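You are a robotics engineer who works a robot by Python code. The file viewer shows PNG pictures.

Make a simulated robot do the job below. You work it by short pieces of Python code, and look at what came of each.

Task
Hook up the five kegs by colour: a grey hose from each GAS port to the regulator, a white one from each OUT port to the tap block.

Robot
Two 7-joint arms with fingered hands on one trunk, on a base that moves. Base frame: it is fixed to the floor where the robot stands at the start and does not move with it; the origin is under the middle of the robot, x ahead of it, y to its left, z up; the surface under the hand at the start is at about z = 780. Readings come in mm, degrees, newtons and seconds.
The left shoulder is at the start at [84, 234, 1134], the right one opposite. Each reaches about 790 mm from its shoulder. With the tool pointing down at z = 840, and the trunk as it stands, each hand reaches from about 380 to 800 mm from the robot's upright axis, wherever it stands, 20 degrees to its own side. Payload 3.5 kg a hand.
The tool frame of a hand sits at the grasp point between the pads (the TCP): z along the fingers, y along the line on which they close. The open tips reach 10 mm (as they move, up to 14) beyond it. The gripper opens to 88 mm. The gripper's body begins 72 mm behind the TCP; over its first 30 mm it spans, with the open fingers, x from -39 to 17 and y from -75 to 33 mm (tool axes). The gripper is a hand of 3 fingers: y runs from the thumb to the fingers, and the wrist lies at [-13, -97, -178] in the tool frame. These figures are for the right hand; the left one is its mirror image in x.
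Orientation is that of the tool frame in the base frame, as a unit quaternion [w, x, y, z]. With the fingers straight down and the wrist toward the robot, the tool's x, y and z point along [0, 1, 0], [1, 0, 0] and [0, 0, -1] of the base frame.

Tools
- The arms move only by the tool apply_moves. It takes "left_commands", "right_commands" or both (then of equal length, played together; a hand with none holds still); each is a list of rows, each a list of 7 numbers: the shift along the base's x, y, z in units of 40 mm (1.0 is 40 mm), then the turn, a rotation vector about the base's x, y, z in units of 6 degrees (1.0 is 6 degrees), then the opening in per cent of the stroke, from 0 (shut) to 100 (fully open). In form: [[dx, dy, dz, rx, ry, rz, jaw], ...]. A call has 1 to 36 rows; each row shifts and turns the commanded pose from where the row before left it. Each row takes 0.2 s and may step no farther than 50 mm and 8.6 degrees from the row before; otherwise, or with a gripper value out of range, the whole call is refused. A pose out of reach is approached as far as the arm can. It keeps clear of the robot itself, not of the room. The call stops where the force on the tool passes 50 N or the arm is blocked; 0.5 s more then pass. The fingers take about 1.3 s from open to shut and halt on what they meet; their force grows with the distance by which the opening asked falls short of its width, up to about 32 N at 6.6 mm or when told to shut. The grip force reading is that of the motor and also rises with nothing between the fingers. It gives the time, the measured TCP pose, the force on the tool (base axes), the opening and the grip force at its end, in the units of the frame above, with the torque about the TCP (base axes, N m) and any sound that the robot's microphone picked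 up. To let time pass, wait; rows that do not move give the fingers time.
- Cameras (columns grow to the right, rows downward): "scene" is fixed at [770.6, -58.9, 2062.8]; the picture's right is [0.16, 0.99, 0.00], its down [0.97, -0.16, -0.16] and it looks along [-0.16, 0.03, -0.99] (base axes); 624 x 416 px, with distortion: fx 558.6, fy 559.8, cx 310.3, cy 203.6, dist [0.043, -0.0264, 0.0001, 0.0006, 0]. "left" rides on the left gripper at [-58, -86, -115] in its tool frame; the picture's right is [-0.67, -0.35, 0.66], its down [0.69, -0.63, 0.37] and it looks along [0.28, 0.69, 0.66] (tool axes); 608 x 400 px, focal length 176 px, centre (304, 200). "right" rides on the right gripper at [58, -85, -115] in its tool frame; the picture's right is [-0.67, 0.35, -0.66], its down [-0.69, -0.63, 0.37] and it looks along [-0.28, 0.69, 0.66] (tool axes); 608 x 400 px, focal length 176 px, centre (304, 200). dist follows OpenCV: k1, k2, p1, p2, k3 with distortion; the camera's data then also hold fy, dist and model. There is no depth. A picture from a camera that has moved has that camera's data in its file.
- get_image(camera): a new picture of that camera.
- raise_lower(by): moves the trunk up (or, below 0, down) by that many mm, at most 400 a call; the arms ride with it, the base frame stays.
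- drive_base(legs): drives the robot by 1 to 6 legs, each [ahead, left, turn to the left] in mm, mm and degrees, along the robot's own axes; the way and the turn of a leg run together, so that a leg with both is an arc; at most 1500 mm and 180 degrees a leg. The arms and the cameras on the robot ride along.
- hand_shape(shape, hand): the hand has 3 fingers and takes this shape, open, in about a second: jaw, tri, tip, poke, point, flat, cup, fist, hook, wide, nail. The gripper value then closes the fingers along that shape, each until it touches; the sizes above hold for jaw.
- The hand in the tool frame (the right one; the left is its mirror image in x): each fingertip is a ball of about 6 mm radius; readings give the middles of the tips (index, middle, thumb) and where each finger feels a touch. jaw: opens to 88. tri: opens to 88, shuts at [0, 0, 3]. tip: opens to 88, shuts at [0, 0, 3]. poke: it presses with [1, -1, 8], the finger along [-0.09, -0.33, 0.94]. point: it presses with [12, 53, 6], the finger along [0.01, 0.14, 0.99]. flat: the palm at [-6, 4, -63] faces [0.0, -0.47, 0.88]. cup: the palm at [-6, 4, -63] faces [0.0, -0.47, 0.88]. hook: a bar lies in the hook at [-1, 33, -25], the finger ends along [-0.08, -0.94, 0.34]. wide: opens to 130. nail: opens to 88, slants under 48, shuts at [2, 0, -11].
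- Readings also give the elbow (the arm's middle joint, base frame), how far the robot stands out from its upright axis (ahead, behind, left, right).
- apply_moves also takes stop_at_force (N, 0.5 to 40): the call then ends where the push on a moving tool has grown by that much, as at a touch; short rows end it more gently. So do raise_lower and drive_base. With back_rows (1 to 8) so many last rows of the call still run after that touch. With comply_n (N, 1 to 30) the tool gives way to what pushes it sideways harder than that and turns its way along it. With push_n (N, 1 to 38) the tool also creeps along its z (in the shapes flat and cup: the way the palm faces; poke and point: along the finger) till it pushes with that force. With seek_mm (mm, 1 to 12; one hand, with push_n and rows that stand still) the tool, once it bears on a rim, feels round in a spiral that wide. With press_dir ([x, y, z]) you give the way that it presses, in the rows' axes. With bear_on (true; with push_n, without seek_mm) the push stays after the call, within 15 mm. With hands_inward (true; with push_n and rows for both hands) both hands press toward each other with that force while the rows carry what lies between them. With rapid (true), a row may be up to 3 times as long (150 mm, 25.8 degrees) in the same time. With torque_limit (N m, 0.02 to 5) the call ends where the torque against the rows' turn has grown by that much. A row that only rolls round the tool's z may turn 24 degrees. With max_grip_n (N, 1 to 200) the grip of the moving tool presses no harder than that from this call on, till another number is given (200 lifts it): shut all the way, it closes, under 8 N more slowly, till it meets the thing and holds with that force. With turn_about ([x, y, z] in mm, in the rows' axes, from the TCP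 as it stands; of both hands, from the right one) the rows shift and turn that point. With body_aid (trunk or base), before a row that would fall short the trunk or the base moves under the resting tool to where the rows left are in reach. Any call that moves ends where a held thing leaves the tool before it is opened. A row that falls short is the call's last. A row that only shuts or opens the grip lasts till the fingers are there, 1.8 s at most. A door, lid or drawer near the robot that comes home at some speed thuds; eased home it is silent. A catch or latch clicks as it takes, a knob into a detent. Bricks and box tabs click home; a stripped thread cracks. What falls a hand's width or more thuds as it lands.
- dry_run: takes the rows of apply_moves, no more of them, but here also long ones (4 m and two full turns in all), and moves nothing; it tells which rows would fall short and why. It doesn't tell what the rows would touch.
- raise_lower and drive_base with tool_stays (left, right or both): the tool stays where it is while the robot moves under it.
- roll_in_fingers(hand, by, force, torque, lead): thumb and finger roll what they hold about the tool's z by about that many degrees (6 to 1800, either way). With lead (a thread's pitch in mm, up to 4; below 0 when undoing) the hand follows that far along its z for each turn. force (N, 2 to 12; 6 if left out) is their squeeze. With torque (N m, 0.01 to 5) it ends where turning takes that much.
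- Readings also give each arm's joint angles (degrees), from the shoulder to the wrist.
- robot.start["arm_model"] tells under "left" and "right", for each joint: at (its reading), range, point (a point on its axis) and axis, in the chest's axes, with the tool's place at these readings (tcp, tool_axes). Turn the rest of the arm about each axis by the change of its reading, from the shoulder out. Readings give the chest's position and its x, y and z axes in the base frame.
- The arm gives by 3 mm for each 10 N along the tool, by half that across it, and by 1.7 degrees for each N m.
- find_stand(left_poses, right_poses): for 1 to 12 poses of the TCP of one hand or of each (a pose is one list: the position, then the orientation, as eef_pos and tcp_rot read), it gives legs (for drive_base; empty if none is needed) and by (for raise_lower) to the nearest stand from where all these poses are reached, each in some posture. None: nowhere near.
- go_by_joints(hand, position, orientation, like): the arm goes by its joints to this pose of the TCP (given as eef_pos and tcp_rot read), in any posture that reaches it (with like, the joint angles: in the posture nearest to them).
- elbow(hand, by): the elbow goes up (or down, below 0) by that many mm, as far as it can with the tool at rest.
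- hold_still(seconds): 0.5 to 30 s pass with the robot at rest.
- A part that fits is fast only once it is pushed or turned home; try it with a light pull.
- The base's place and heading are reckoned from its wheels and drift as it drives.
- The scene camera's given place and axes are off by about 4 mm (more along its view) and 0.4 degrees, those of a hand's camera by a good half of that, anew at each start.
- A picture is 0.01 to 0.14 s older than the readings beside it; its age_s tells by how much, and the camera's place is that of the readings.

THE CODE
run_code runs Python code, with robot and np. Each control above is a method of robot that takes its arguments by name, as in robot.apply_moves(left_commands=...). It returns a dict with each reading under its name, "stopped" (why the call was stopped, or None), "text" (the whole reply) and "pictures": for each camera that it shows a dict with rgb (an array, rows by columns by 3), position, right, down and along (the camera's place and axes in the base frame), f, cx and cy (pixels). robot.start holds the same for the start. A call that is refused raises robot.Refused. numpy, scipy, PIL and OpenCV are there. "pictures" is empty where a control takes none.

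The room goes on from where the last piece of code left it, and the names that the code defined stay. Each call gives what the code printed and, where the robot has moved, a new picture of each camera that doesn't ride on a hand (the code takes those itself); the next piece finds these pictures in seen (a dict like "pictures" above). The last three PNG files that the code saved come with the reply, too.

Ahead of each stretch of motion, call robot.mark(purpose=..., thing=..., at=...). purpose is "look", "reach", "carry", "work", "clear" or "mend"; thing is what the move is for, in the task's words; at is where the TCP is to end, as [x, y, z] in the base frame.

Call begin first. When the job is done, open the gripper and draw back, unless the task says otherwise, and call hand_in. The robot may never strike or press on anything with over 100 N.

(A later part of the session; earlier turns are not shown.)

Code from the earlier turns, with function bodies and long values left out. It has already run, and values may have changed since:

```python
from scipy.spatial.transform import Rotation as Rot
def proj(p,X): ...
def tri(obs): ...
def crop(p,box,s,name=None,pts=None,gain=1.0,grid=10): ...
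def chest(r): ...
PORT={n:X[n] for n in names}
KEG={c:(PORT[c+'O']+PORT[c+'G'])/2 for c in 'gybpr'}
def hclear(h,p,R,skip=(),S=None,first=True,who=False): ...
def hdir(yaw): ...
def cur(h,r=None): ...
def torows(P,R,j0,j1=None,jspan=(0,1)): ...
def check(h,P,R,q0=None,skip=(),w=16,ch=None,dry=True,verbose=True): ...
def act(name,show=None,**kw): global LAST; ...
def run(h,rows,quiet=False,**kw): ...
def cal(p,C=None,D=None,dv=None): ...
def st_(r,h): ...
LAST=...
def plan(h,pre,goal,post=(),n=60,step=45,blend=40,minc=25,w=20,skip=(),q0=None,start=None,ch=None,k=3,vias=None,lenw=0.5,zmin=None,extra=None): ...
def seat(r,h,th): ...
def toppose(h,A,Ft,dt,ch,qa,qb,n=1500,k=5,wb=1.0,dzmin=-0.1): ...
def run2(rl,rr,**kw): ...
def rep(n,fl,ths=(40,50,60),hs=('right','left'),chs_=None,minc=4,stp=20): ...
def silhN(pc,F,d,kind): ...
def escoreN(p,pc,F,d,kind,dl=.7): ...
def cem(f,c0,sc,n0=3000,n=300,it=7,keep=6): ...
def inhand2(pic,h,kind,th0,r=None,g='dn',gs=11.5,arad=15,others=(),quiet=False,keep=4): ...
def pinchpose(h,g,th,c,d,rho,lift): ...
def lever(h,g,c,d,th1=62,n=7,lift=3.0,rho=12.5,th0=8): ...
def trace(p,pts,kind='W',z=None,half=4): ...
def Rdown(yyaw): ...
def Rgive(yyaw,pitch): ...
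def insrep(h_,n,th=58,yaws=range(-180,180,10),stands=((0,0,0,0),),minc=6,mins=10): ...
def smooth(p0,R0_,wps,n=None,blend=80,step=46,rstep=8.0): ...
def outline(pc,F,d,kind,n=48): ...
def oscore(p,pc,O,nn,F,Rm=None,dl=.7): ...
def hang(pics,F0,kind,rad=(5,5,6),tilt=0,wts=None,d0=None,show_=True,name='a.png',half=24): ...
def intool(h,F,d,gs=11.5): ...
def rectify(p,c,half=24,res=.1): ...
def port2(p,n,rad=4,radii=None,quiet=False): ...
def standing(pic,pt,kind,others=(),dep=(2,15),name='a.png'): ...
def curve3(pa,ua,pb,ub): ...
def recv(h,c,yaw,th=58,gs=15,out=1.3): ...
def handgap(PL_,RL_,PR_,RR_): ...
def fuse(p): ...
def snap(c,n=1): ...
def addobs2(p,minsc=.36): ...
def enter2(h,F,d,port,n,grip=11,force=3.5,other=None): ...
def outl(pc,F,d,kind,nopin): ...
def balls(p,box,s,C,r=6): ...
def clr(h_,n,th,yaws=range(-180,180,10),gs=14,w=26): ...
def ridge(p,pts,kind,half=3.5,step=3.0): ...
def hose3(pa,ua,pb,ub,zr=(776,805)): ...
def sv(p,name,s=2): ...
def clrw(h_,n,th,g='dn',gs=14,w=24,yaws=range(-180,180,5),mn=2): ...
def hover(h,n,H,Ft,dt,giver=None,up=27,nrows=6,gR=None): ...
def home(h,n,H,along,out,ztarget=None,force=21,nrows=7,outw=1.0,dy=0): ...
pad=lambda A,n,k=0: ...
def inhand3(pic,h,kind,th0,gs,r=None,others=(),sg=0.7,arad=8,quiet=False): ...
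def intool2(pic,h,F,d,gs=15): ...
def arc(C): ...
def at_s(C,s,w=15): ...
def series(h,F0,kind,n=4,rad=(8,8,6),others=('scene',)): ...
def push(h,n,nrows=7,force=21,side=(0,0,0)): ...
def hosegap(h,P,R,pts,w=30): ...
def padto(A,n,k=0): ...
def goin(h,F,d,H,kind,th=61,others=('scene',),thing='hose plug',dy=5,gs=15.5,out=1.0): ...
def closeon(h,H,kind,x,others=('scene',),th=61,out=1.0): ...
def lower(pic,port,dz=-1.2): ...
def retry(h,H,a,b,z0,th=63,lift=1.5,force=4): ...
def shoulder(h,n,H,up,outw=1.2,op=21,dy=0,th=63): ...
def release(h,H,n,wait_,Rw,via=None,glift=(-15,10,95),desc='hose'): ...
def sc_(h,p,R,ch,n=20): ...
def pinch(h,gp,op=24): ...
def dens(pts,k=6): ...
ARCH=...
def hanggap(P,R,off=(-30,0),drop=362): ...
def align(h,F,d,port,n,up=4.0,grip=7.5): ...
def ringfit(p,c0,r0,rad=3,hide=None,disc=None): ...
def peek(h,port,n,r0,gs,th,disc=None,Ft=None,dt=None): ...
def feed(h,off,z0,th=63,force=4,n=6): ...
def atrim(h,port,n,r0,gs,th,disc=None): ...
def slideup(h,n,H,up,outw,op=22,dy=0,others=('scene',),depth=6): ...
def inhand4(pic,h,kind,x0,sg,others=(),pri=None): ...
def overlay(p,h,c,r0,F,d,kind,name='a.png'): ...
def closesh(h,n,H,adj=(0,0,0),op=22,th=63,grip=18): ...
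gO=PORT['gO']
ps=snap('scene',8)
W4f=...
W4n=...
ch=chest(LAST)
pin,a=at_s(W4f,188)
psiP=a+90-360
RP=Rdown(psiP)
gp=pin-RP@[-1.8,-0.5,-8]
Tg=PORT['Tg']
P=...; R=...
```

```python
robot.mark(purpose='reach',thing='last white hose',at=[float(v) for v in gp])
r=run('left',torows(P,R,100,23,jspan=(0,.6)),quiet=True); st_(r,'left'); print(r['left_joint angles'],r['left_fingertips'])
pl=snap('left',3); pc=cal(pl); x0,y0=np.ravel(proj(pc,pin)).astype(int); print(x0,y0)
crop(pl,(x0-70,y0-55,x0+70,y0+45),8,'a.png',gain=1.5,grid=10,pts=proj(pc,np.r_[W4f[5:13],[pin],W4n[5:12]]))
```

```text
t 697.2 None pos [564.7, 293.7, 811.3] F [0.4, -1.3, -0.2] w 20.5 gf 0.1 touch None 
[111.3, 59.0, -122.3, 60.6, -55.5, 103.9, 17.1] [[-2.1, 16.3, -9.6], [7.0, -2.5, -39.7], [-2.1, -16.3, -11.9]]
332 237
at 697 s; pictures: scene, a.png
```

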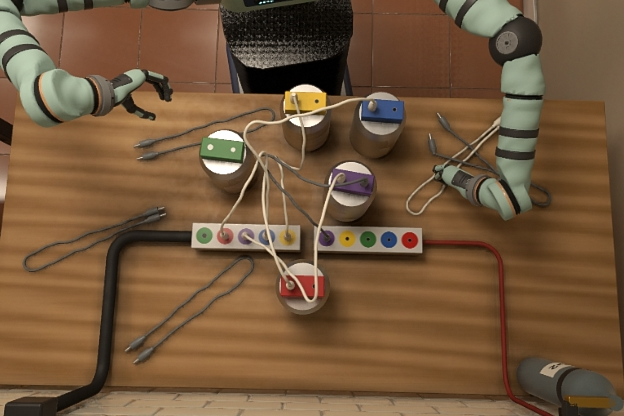

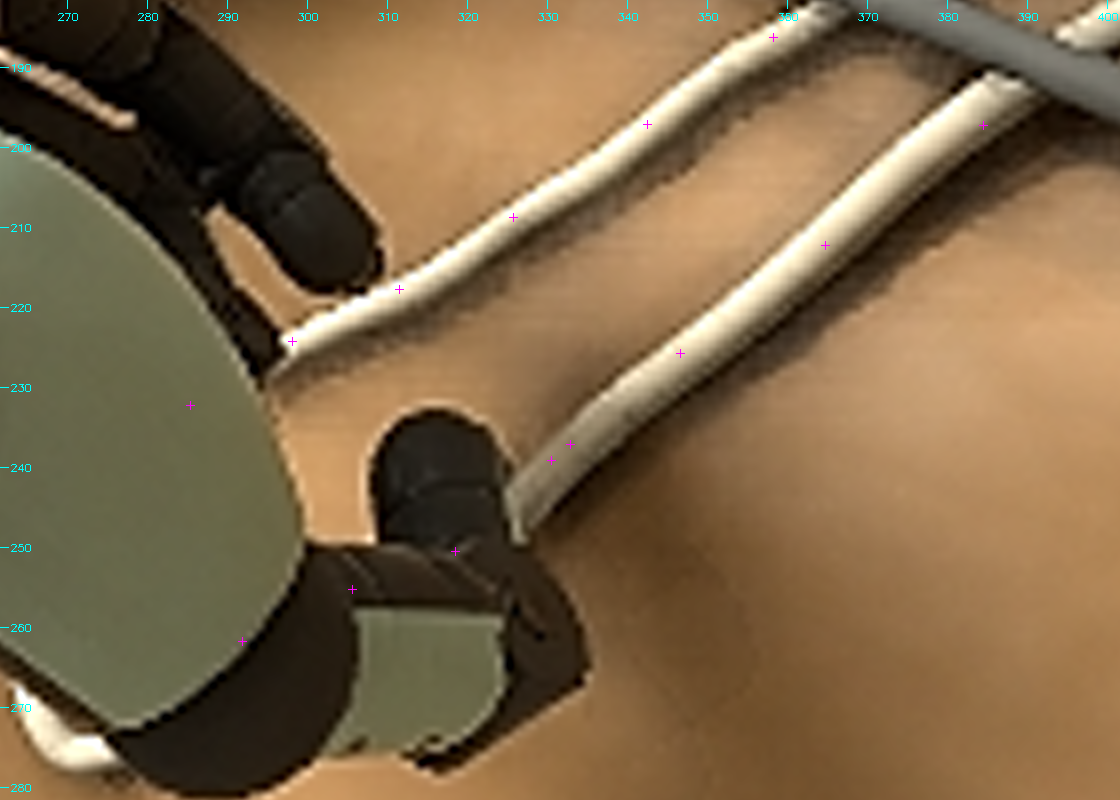

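```python
r=pinch('left',gp+[0.3,0.4,0],23); T=np.array(r['left_fingertips']); print(np.linalg.norm(T[0]-T[2]))
pl=snap('left',2); crop(pl,(270,190,390,280),8,'a.png',gain=1.5,grid=10)
```

```text
t 700.1 stopped in row 4 (left hand): the force on the tool changed by as much as was asked; the commanded pose now lies on the row's line, as far along as the tool got pos [563.7, 291.3, 776.8] F [0.0, 0.7, 1.4] w 20.7 gf 0.1 touch None 
t 701.8 None pos [563.3, 291.0, 777.6] F [-0.6, -0.9, 3.1] w 0.1 gf 11.7 touch None 
[[-3.6, 4.6, -8.8], [7.1, -3.0, -40.3], [-2.5, -8.8, -10.7]]
13.57865972767563
at 702 s; pictures: scene, a.png
```

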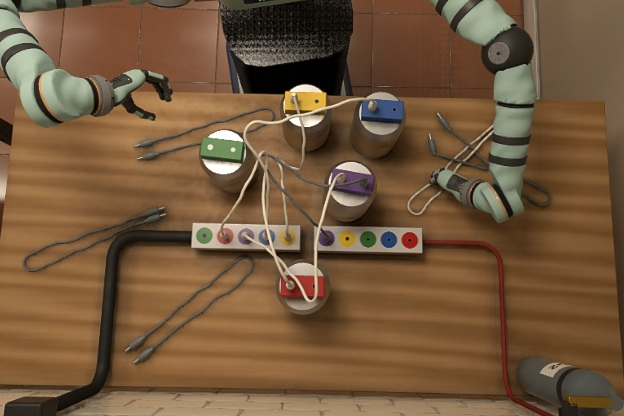

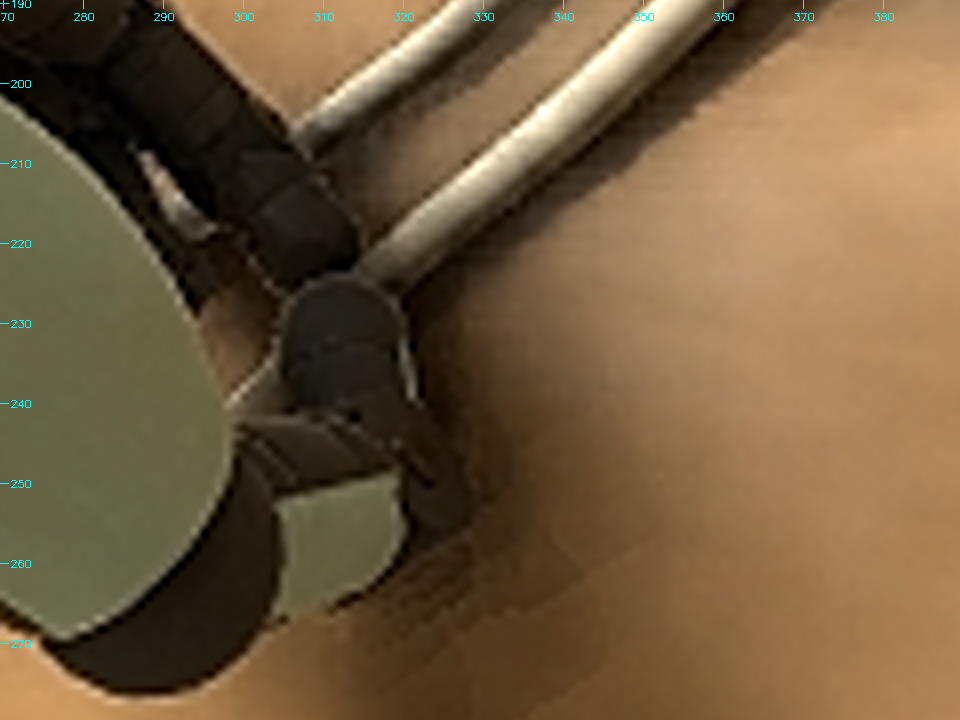

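```python
p0,R0_=cur('left')
PL_,RL_=smooth(p0,R0_,[(p0+[8,-6,16],R0_),(np.array([655,248,826.]),Rgive(-108,3)),(np.array([690,240,935.]),Rgive(-95,22))],blend=35,step=22,rstep=6)
check('left',PL_,RL_,w=0,skip=('table',)); print(PL_[::2].round())
robot.mark(purpose='carry',thing='last white hose to the green keg',at=[float(v) for v in PL_[-1]])
r=run('left',torows(PL_,RL_,0),quiet=True); st_(r,'left'); print(r['left_fingertips'])
sv(snap('left'),'a.png'); crop(snap('scene',2),(370,95,570,265),5,'b.png',gain=1.2,grid=10)
```

```text
rows 19 hand clear (14.3, 'reg', [10.0, 28.0, -17.0]) at 9 | sim err 72 margin 9 arm clear 53@8 minJ6 102 end [100.  54. -77.  35. -57. 106.  55.] elbow [ 387.  366. 1078.]
  dry: left hand would fall short: row 9, 10, 11, 12, 13, 14, 15, 17 (row 9: the arm is stretched; short by 4.0 mm and 1.0 degrees; the last pose is in reach with the trunk moved by -100.0 mm; with body_aid the robot looks for a place from which the rows are in reach
[[563. 291. 778.]
 [565. 290. 780.]
 [572. 285. 790.]
 [594. 275. 803.]
 [627. 260. 815.]
 [657. 248. 838.]
 [671. 244. 876.]
 [681. 242. 908.]
 [687. 241. 927.]
 [690. 240. 934.]]
t 704.4 None pos [646.4, 252.0, 823.9] F [-0.6, 0.1, -0.1] w 0.1 gf 12.2 touch None 
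[[-4.0, 5.1, -9.1], [7.1, -2.0, -48.9], [-3.2, -8.5, -10.6]]
at 704 s; pictures: scene, a.png, b.png
```

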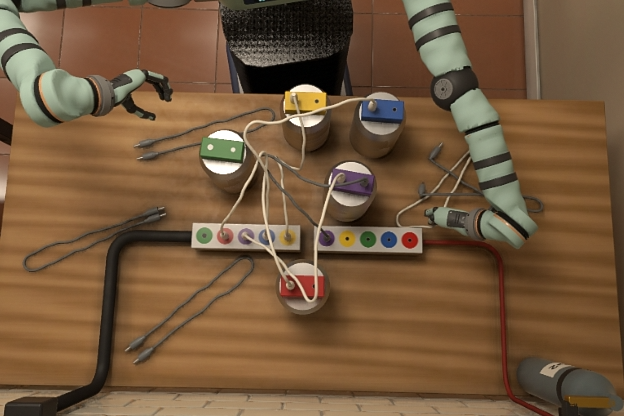

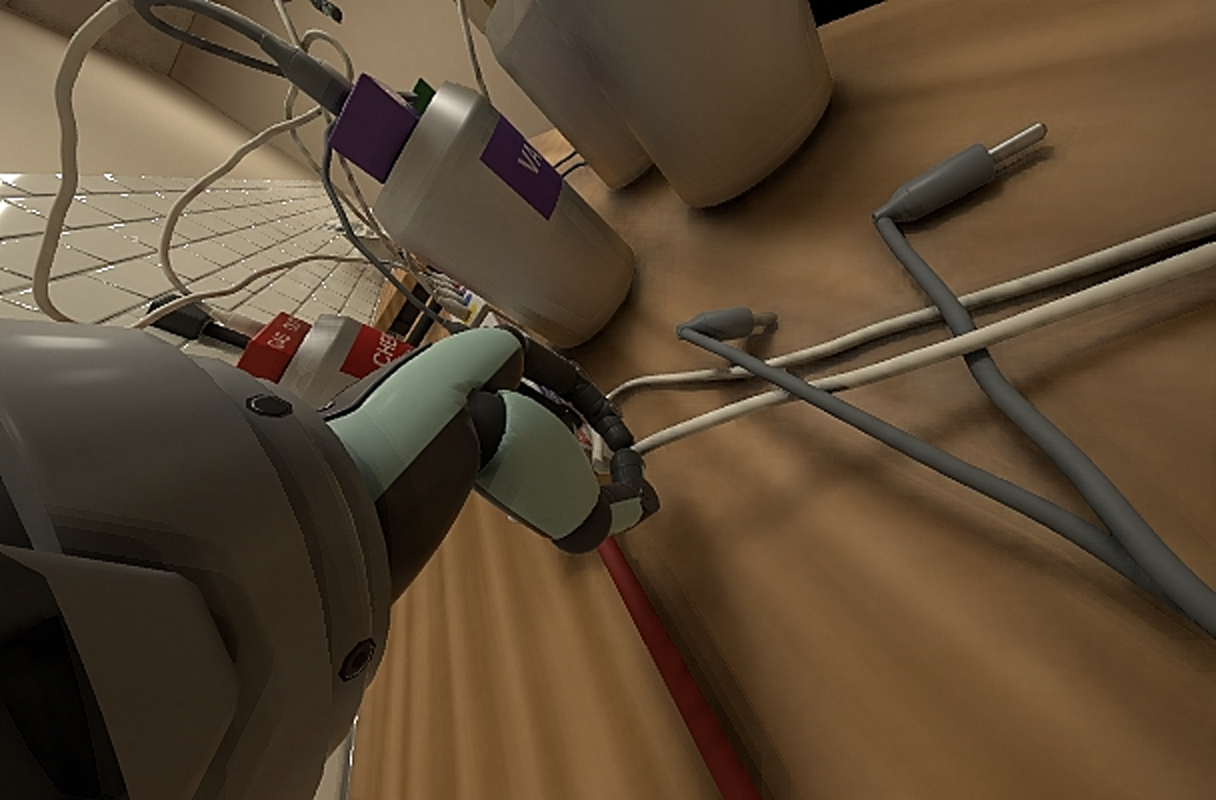

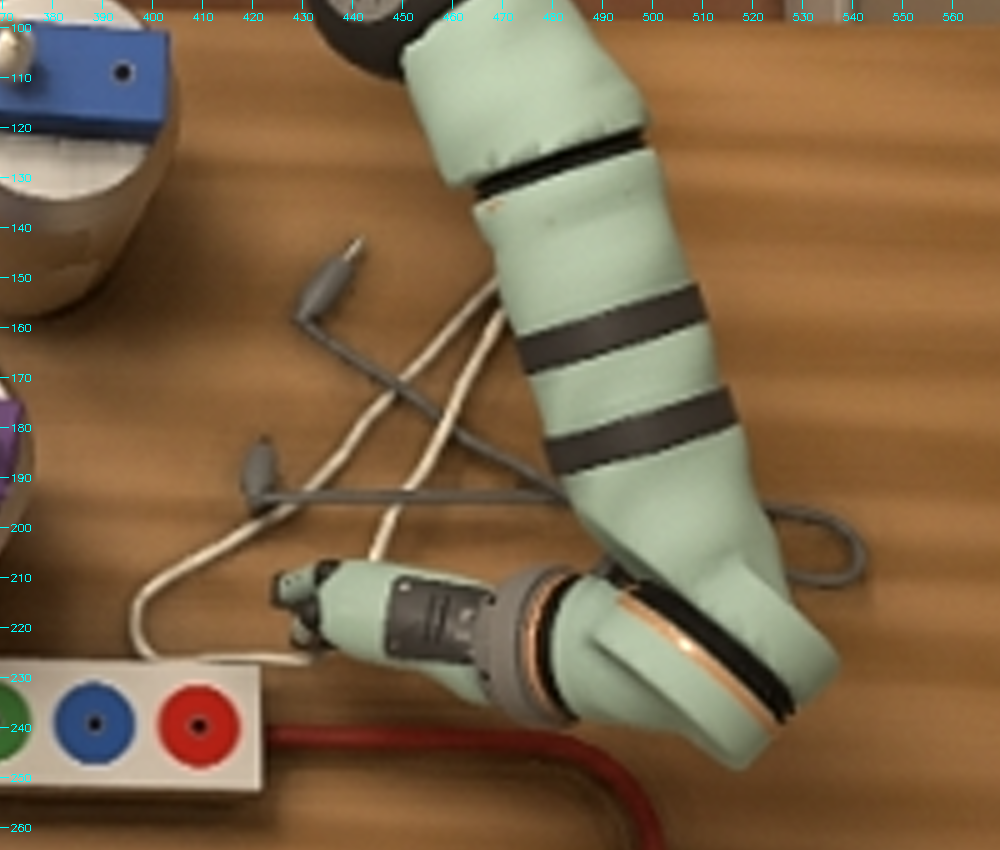

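```python
print(LAST['text'][-900:]); print(LAST['left_joint angles'],LAST['left_eef_pos']); print(cur('left'))
sv(snap('scene',2),'b.png')
pl=snap('left',2); ps=snap('scene',4)
for nm,a,b in (('B on far',(398,195),(452,193.5)),('B elbow',(341,166),(421.5,194)),('A under far',(486,172),(459,180))):
    print(nm,tri([(pl,a),(ps,b)]))
```

```text
-119.1, 8.9, -52.7, 125.8, 17.1]
left_elbow: [412.2, 288.2, 1020.9]
left hand out of reach, approached as far as the arm can: row 10 (row 10: the arm is stretched; short by 15.0 mm and 4.0 degrees)
right_eef_pos: [380.7, -276.7, 1079.2]
right_tcp_rot: [0.221, -0.411, 0.878, 0.103]
right_force: [0.3, 0.1, 0.1]
right_ft_torque: [-0.02, 0.0, -0.03]
right_grip_width: 28.0
right_grip_force: 0.1
right_shape: jaw
right_fingertips: [[4.8, 19.7, 3.1], [-8.3, 20.5, 2.7], [0.0, -22.0, 2.8]]
right_joint angles: [137.2, 108.4, -97.4, 111.2, -58.3, 111.2, 32.1]
right_elbow: [158.3, -515.4, 1156.9]
left joints allow a turn about the tool's z of: [0.0, 0.0]
trunk travel left (down, up): [-132.0, 322.0]
robot x, y, heading: [-5.1, 2.4, -0.0]
stands out: [757.0, 236.0, 401.0, 587.0]
chest position: [56.7, -0.2, 1045.3]
chest axes: [[0.9617, 0.0001, -0.2743], [0.0, 1.0, 0.0006], [0.2743, -0.0006, 0.9617]]
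[98.9, 34.7, -119.1, 8.9, -52.7, 125.8, 17.1] [646.4, 252.0, 823.9]
(array([646.4, 252. , 823.9]), array([[ 0.9, -0.4, -0. ],
       [-0.4, -0.9, -0. ],
       [ 0. ,  0. , -1. ]]))
B on far (array([594.2, 295.8, 813.9]), [array([-3.9,  5.5]), array([ 0.1, -2. ])])
B elbow (array([583.1, 228.4, 810.6]), [array([-2.6,  4.5]), array([ 0. , -2.2])])
A under far (array([562.6, 325.1, 800.2]), [array([-12.9,   8.3]), array([ 1.4, -2.8])])
at 704 s; pictures: b.png
```

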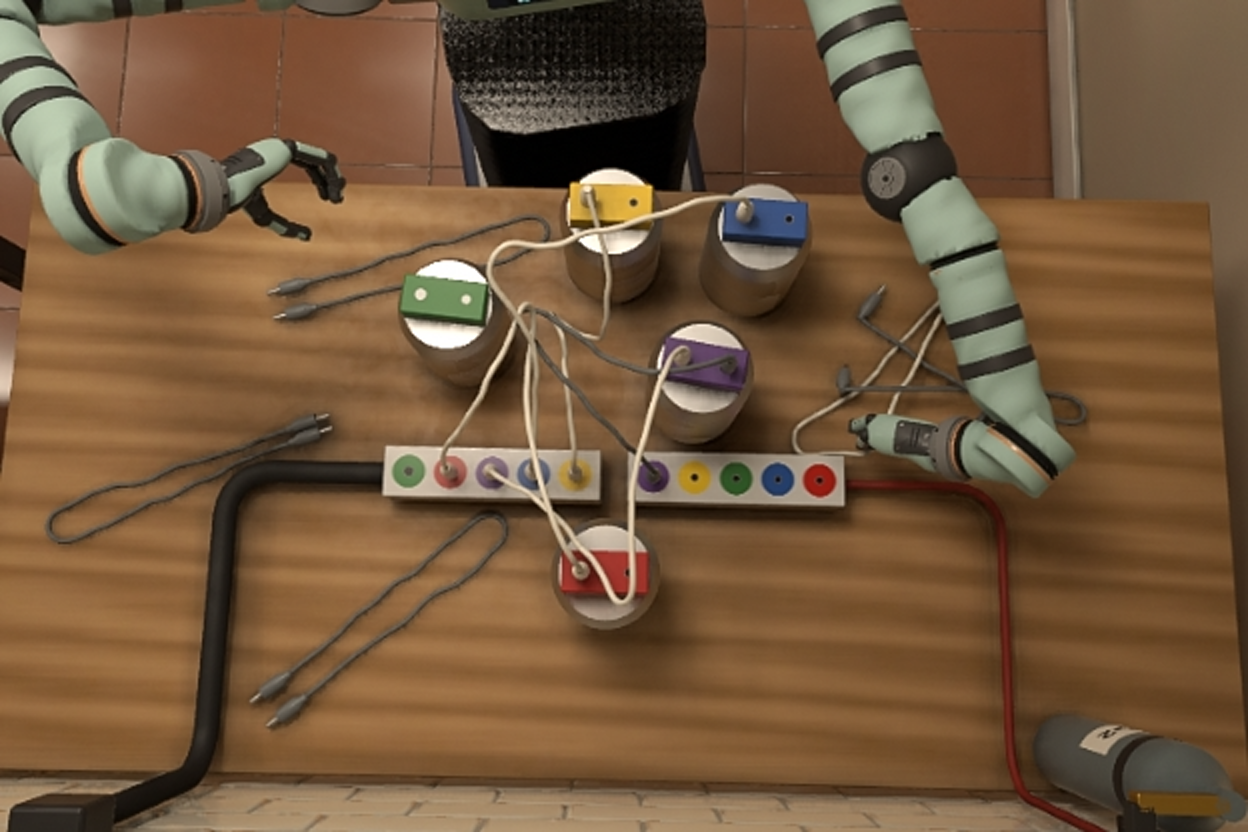

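```python
def roll(R,a): return R@Rot.from_euler('y',a,degrees=True).as_matrix()
p0,R0_=cur('left'); R1=roll(Rgive(-118,5),-35); print(R1.round(2))
if R1[2,0]<0: R1=roll(Rgive(-118,5),35); sr=1
else: sr=-1
print(sr,R1.round(2))
w=[(np.array([615,278,865.]),roll(Rgive(-115,3),sr*28)),(np.array([570,320,960.]),roll(Rgive(-118,8),sr*38)),(np.array([545,345,1020.]),roll(Rgive(-118,12),sr*35))]
PL_,RL_=smooth(p0,R0_,w,blend=35,step=24,rstep=6); Q,t=check('left',PL_,RL_,w=0); print(PL_[::2].round())
```

```text
[[ 0.7 -0.5 -0.5]
 [-0.4 -0.9  0.2]
 [-0.6  0.1 -0.8]]
1 [[ 0.8 -0.5  0.5]
 [-0.3 -0.9 -0.3]
 [ 0.6  0.1 -0.8]]
rows 20 hand clear (12.5, 'reg', [10.0, 28.0, -17.0]) at 0 | sim err 2 margin 9 arm clear 53@0 minJ6 75 end [ 115.   94. -101.   77.  -42.   98.   22.] elbow [ 236.  494. 1149.]
  dry: every row is in reach
[[ 646.  252.  824.]
 [ 645.  253.  825.]
 [ 641.  256.  831.]
 [ 632.  264.  843.]
 [ 619.  275.  860.]
 [ 599.  293.  899.]
 [ 580.  311.  939.]
 [ 563.  327.  976.]
 [ 552.  338. 1004.]
 [ 546.  344. 1017.]
 [ 545.  345. 1020.]]
at 704 s; pictures: scene
```

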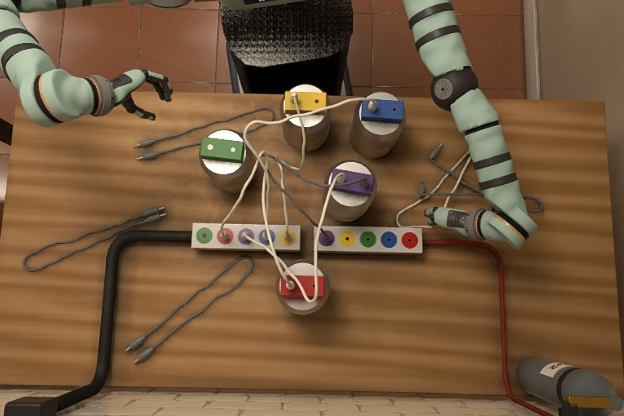

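```python
PL_,RL_=smooth(p0,R0_,[w[0],(np.array([572,318,955.]),w[1][1])],blend=35,step=24,rstep=6); Q,t=check('left',PL_,RL_,w=0)
if 'every row' in t:
    robot.mark(purpose='carry',thing='last white hose, up from under the grey hose',at=[float(v) for v in PL_[-1]])
    r=run('left',torows(PL_,RL_,0),quiet=True); st_(r,'left'); print(r['left_fingertips'])
    sv(snap('left'),'a.png'); crop(snap('scene',2),(370,95,570,265),5,'b.png',gain=1.2,grid=10)
```

```text
rows 17 hand clear (12.5, 'reg', [10.0, 28.0, -17.0]) at 0 | sim err 1 margin 9 arm clear 53@0 minJ6 75 end [ 109.   90. -102.   81.  -35.   82.   20.] elbow [ 256.  489. 1134.]
  dry: every row is in reach
t 708.3 None pos [570.4, 318.9, 955.0] F [-0.4, -0.1, -0.1] w 0.1 gf 12.0 touch None 
[[-4.0, 5.1, -9.1], [7.1, -2.0, -48.9], [-3.2, -8.5, -10.6]]
at 708 s; pictures: scene, a.png, b.png
```

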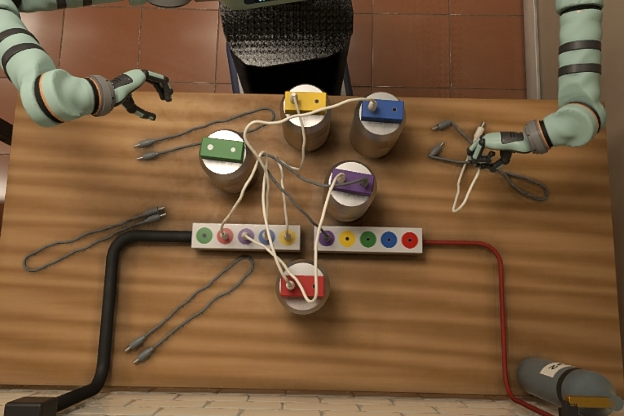

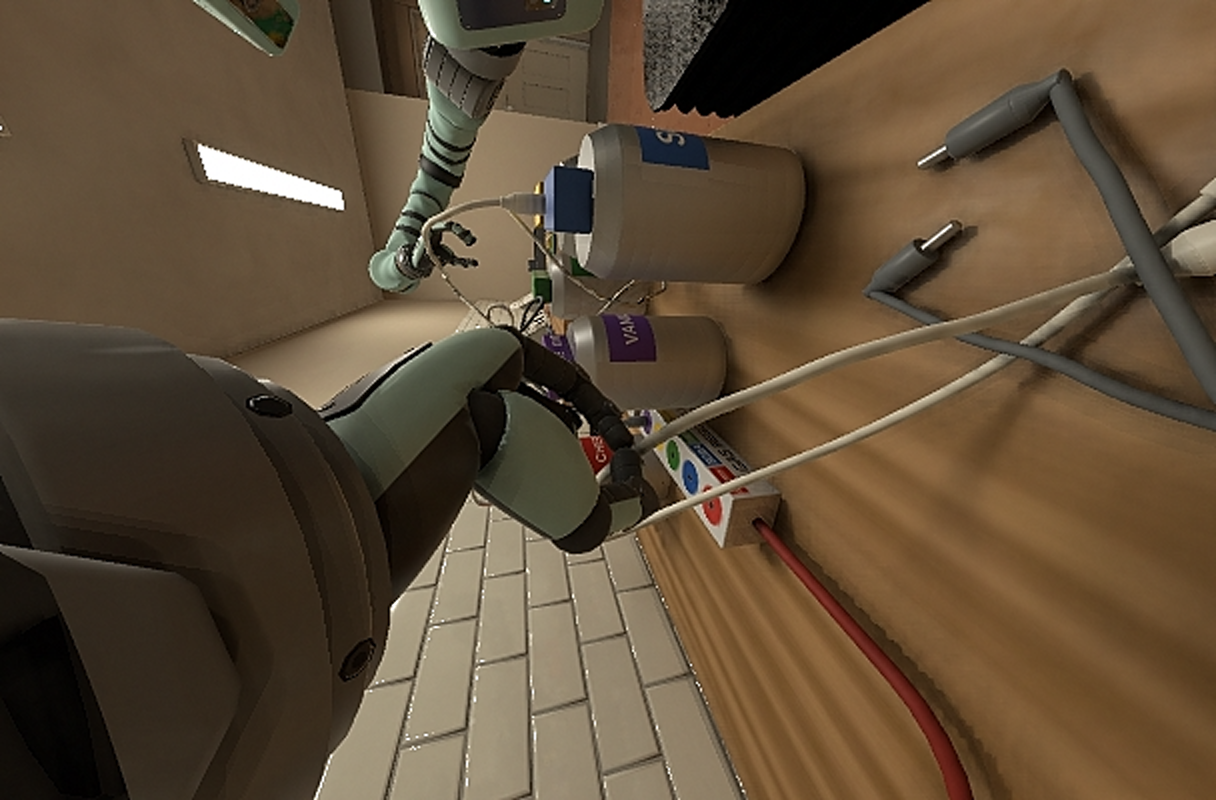

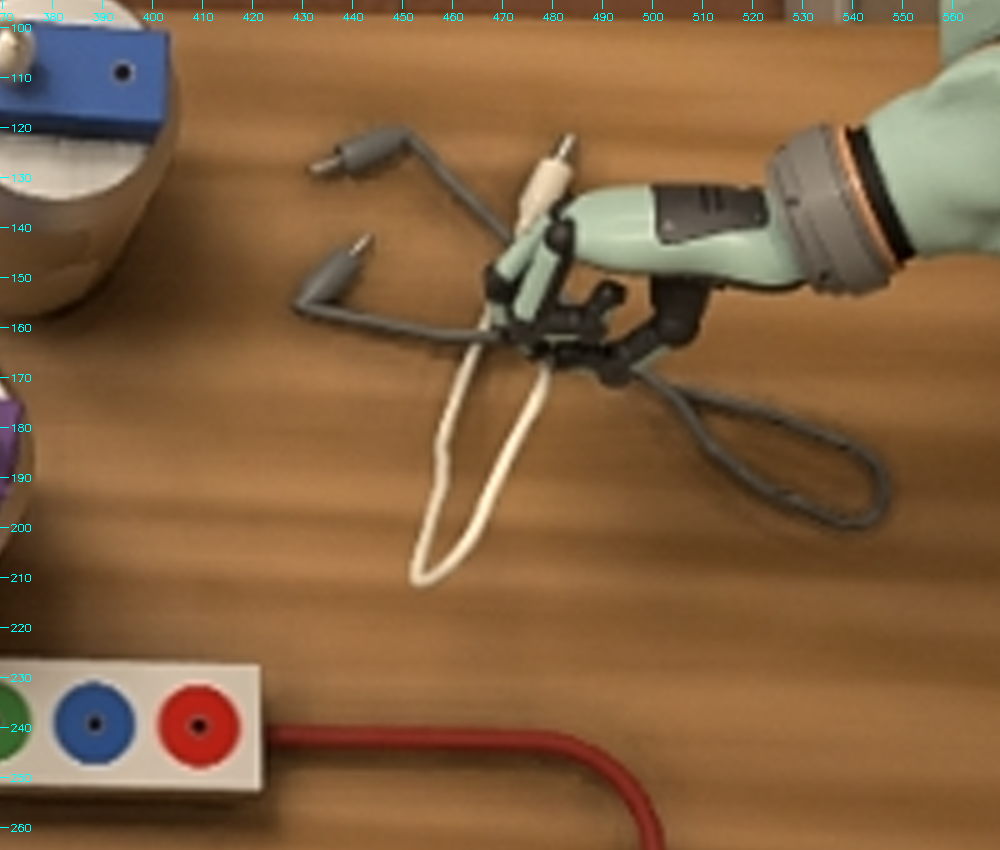

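```python
p0,R0_=cur('left')
PL_,RL_=smooth(p0,R0_,[(np.array([525,350,1020.]),roll(Rgive(-115,12),42)),(np.array([490,375,1085.]),roll(Rgive(-108,22),38))],blend=35,step=22,rstep=6); Q,t=check('left',PL_,RL_,w=0)
if 'every row' in t:
    robot.mark(purpose='carry',thing='last white hose, up from under the grey hose',at=[float(v) for v in PL_[-1]])
    r=run('left',torows(PL_,RL_,0),quiet=True); st_(r,'left'); print(r['left_fingertips'])
    sv(snap('left'),'a.png'); crop(snap('scene',2),(370,65,590,245),5,'b.png',gain=1.2,grid=10)
```

```text
rows 16 hand clear (140.5, 'kegb', [-5.0, 28.0, -17.0]) at 0 | sim err 0 margin 38 arm clear 172@0 minJ6 83 end [115. 109. -93.  86. -36.  95.  35.] elbow [ 157.  518. 1144.]
  dry: every row is in reach
t 711.6 None pos [490.3, 375.1, 1086.0] F [0.7, -0.2, 0.2] w 0.1 gf 12.2 touch None 
[[-4.0, 5.1, -9.1], [7.1, -2.0, -48.9], [-3.2, -8.5, -10.6]]
at 713 s; pictures: scene, a.png, b.png
```

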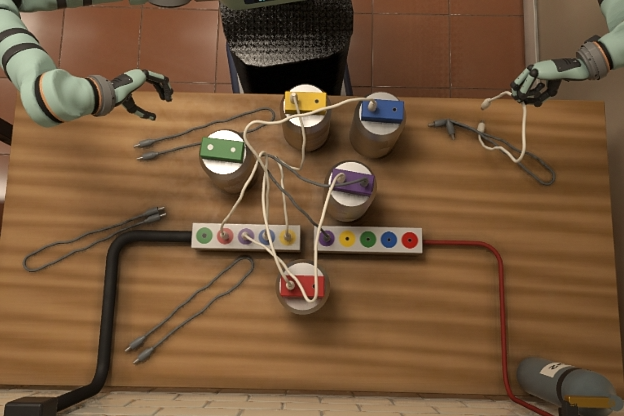

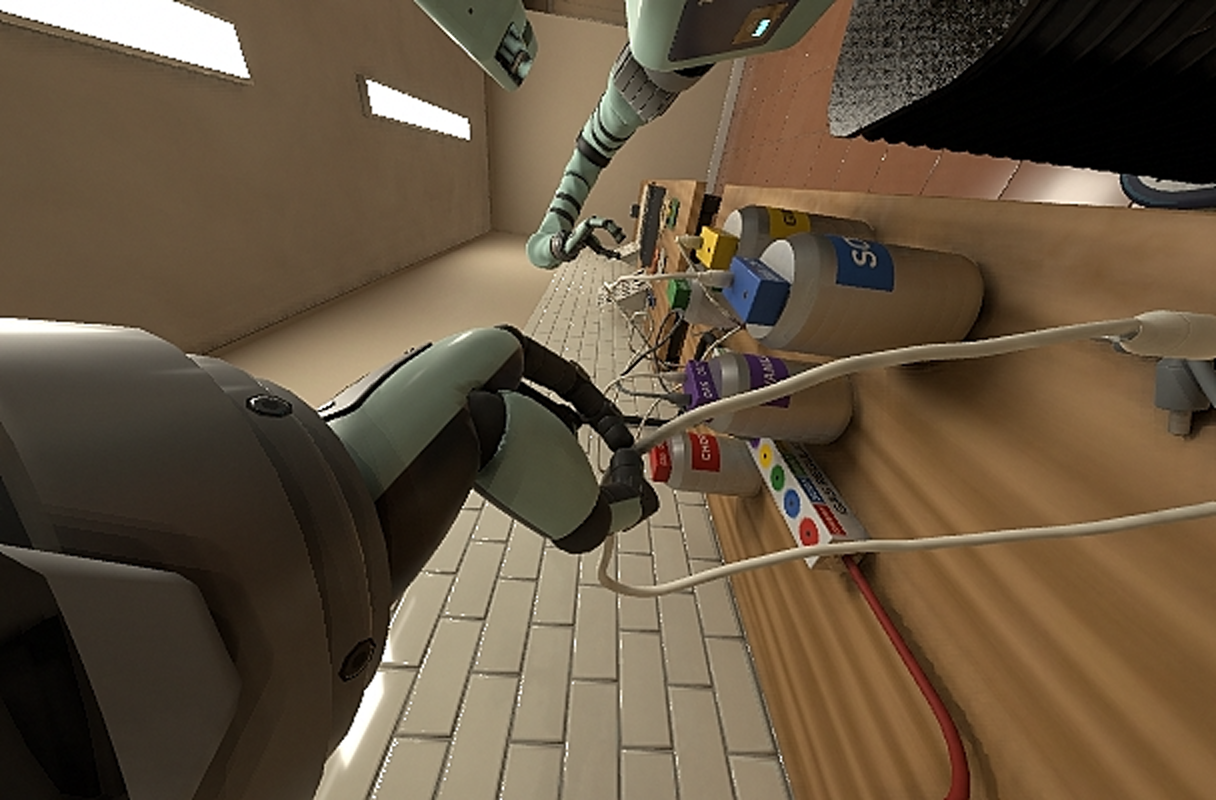

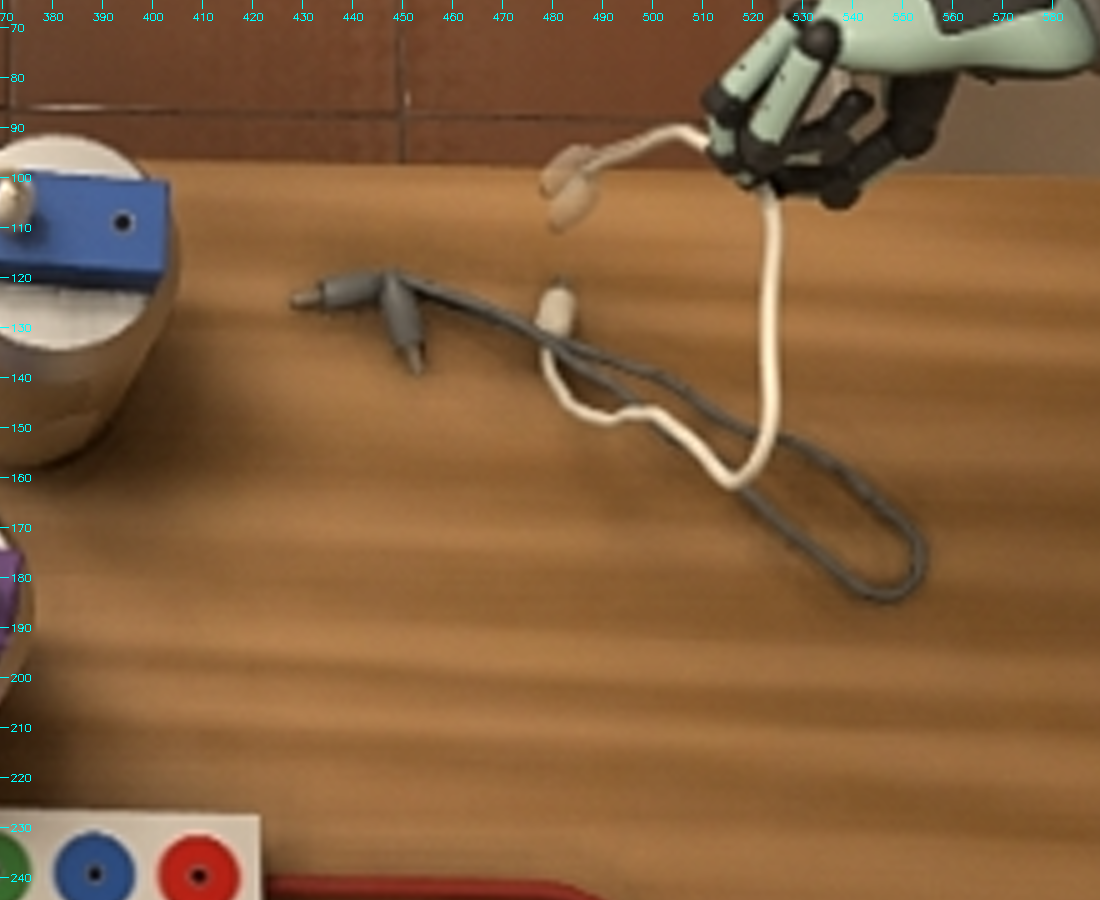

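```python
ARCH['W3']=dens([(604,-220,870),(585,-215,930),(540,-170,990),(490,-120,1010),(500,-105,1030),(560,-115,1050),(660,-110,1060),(725,-95,1040),(738,-91,1010)])
p0,R0_=cur('left')
PL_,RL_=smooth(p0,R0_,[(np.array([550,360,1150.]),roll(Rgive(-100,32),22)),(np.array([560,320,1270.]),Rgive(-90,55))],blend=50,step=26,rstep=6); Q,t=check('left',PL_,RL_,w=0)
if 'every row' in t:
    robot.mark(purpose='carry',thing='last white hose, up from under the grey hose',at=[float(v) for v in PL_[-1]])
    r=run('left',torows(PL_,RL_,0),quiet=True); st_(r,'left'); print(r['left_fingertips'])
    sv(snap('left'),'a.png'); crop(snap('scene',2),(370,65,620,265),4,'b.png',gain=1.2,grid=10)
```

```text
rows 17 hand clear (210.5, 'kegb', [-5.0, 28.0, -17.0]) at 0 | sim err 0 margin 10 arm clear 134@16 minJ6 95 end [123.  63. -89.  12. -43. 148.  56.] elbow [ 349.  381. 1179.]
  dry: every row is in reach
t 718.6 None pos [561.4, 320.4, 1270.0] F [0.5, 0.3, -0.7] w 0.1 gf 12.2 touch None 
[[-4.0, 5.1, -9.1], [7.1, -2.0, -48.9], [-3.2, -8.5, -10.6]]
at 720 s; pictures: scene, a.png, b.png
```

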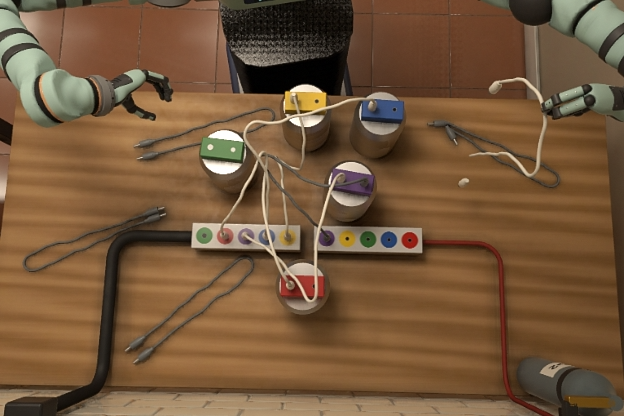

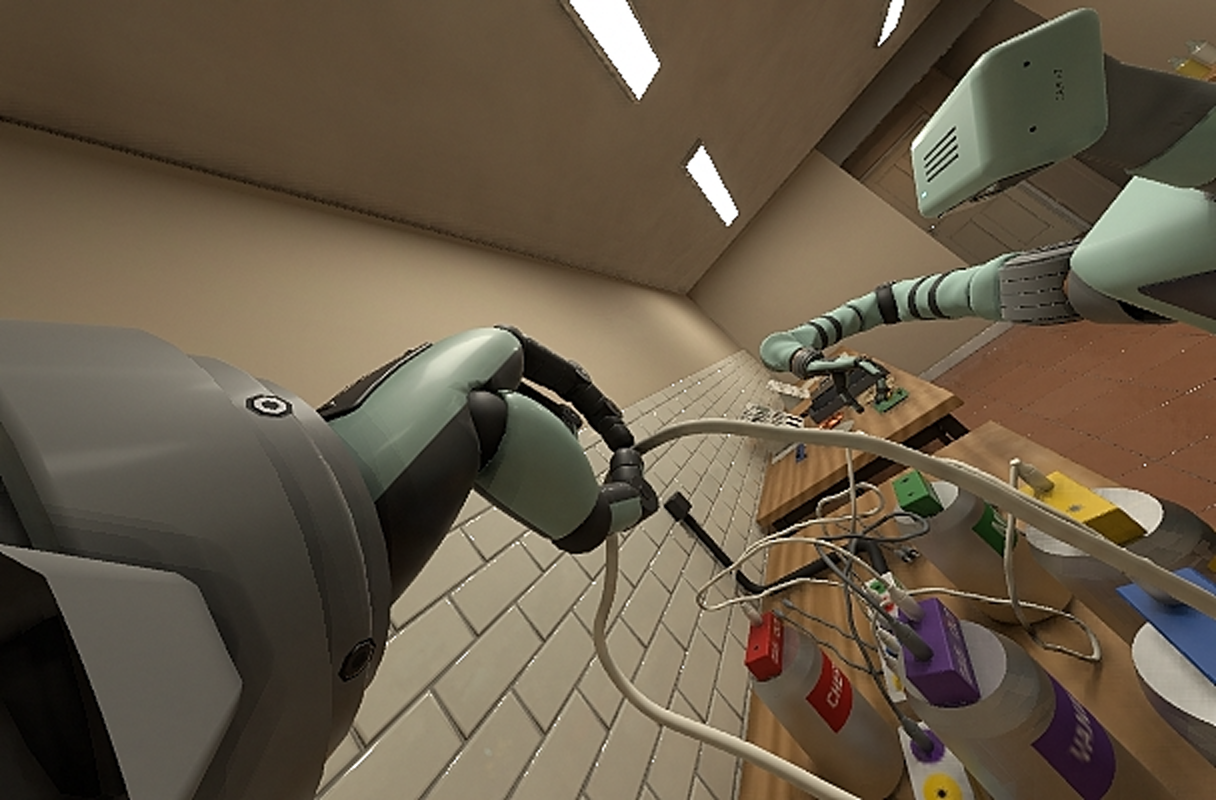

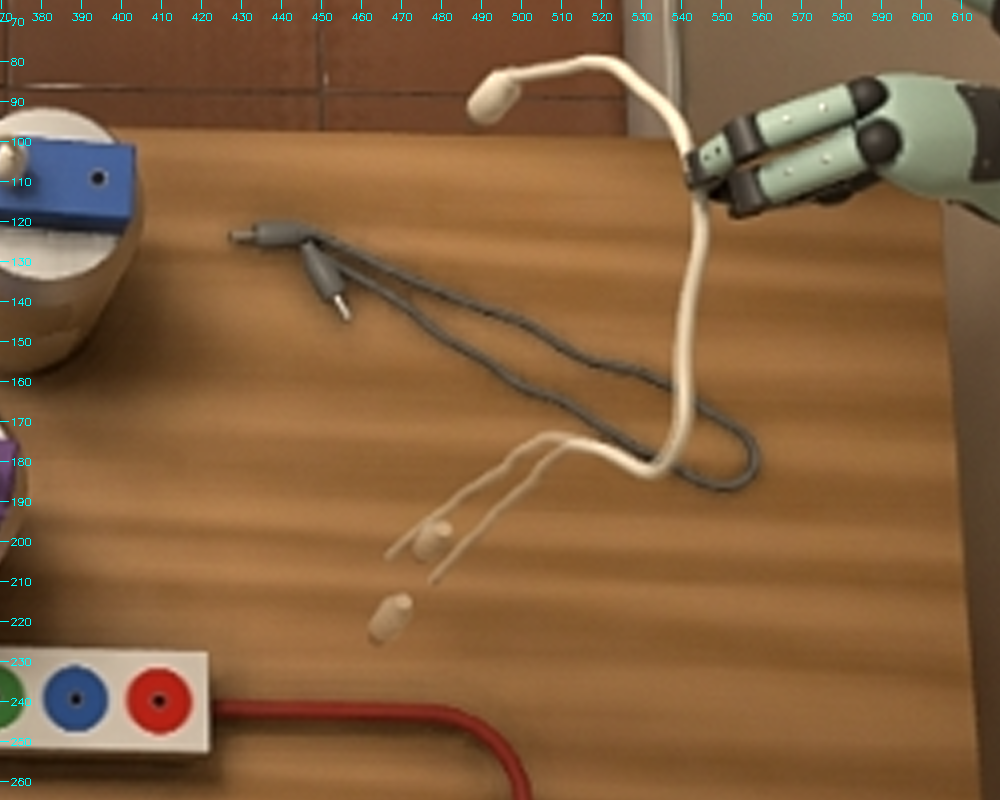

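```python
r=act('hold_still',seconds=3); p0,R0_=cur('left'); ch=chest(LAST)
gE=gO+[0,0,60+374]-35*hdir(30); RE=Rgive(-60,70)
best=[]
for w in ([(np.array([500,270,1420.]),Rgive(-75,75)),(np.array([470,120,1495.]),Rgive(-68,80)),(np.array([440,-150,1490.]),Rgive(-62,78)),(gE+[0,0,50],Rgive(-60,74)),(gE,RE)],
          [(np.array([500,260,1440.]),Rgive(-65,80)),(np.array([470,100,1495.]),Rgive(-60,85)),(np.array([425,-180,1490.]),Rgive(-60,80)),(gE,RE)]):
    PL_,RL_=smooth(p0,R0_,w,blend=70,step=40,rstep=6); Q,t=check('left',PL_,RL_,w=0); print(hanggap(PL_,RL_,off=(35,0),drop=389)); print('R hand gap',handgap(PL_,RL_,padto([cur('right')[0]],len(PL_)-1),padto([cur('right')[1]],len(PL_)-1)).min()); best.append((PL_,RL_))
ps=snap('scene'); crop(ps,(420,65,620,265),4,'b.png',gain=1.2,grid=10)
```

```text
rows 27 hand clear (310.8, 'plugyO', [13.0, -97.0, -178.0]) at 27 | sim err 0 margin 2 arm clear 86@22 minJ6 2 end [167.  40. -95.  88.  28. -26. 133.] elbow [ 250.  232. 1338.]
  dry: every row is in reach
[134 134 136 139 146 158 157 148 135 124 118 122 107  93  78  70  61  55  51  39  32  45  63  75  60  51  47  45]
R hand gap 180.0234309713618
rows 27 hand clear (310.8, 'plugyO', [13.0, -97.0, -178.0]) at 27 | sim err 0 margin 7 arm clear 88@26 minJ6 3 end [163.  40. -90.  88.  33. -28. 125.] elbow [ 264.  234. 1330.]
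  dry: every row is in reach
[134 134 136 138 144 153 164 155 149 139 130 124 120 102  86  73  62  52  47  39  25  34  53  65  59  51  46  45]
R hand gap 180.0234309713618
at 728 s; pictures: scene, b.png
```

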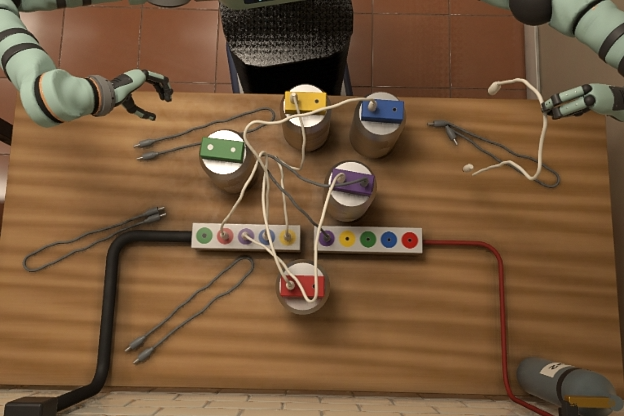

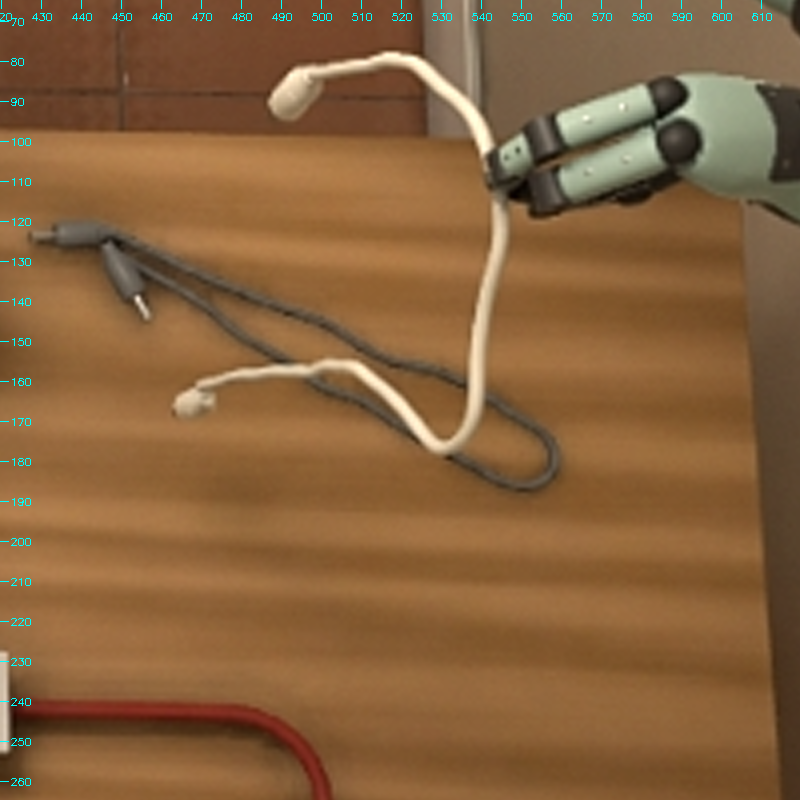

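```python
r=act('hold_still',seconds=6)
ps=snap('scene'); pr_=snap('right'); pl=snap('left')
crop(ps,(420,65,620,265),4,'b.png',gain=1.2,grid=10)
Xl=p0+[35,0,-374]; x0,y0=np.ravel(proj(cal(pr_),Xl)); x1,y1=np.ravel(proj(cal(pr_),p0+[-90,0,-186])); print(x0,y0,x1,y1)
crop(pr_,(280,200,400,300),8,'a.png',gain=1.5,grid=10,pts=[(x0,y0),(x1,y1)])
print([j['range'] for j in robot.start['arm_model']['left']['joints']] if 'joints' in robot.start['arm_model']['left'] else robot.start['arm_model']['left'].keys())
```

```text
321.81069899740976 286.4142104632171 371.4977120074081 262.0692489377164
dict_keys(['at', 'range', 'point', 'axis', 'slides', 'tcp', 'tool_axes'])
at 739 s; pictures: scene, b.png, a.png
```

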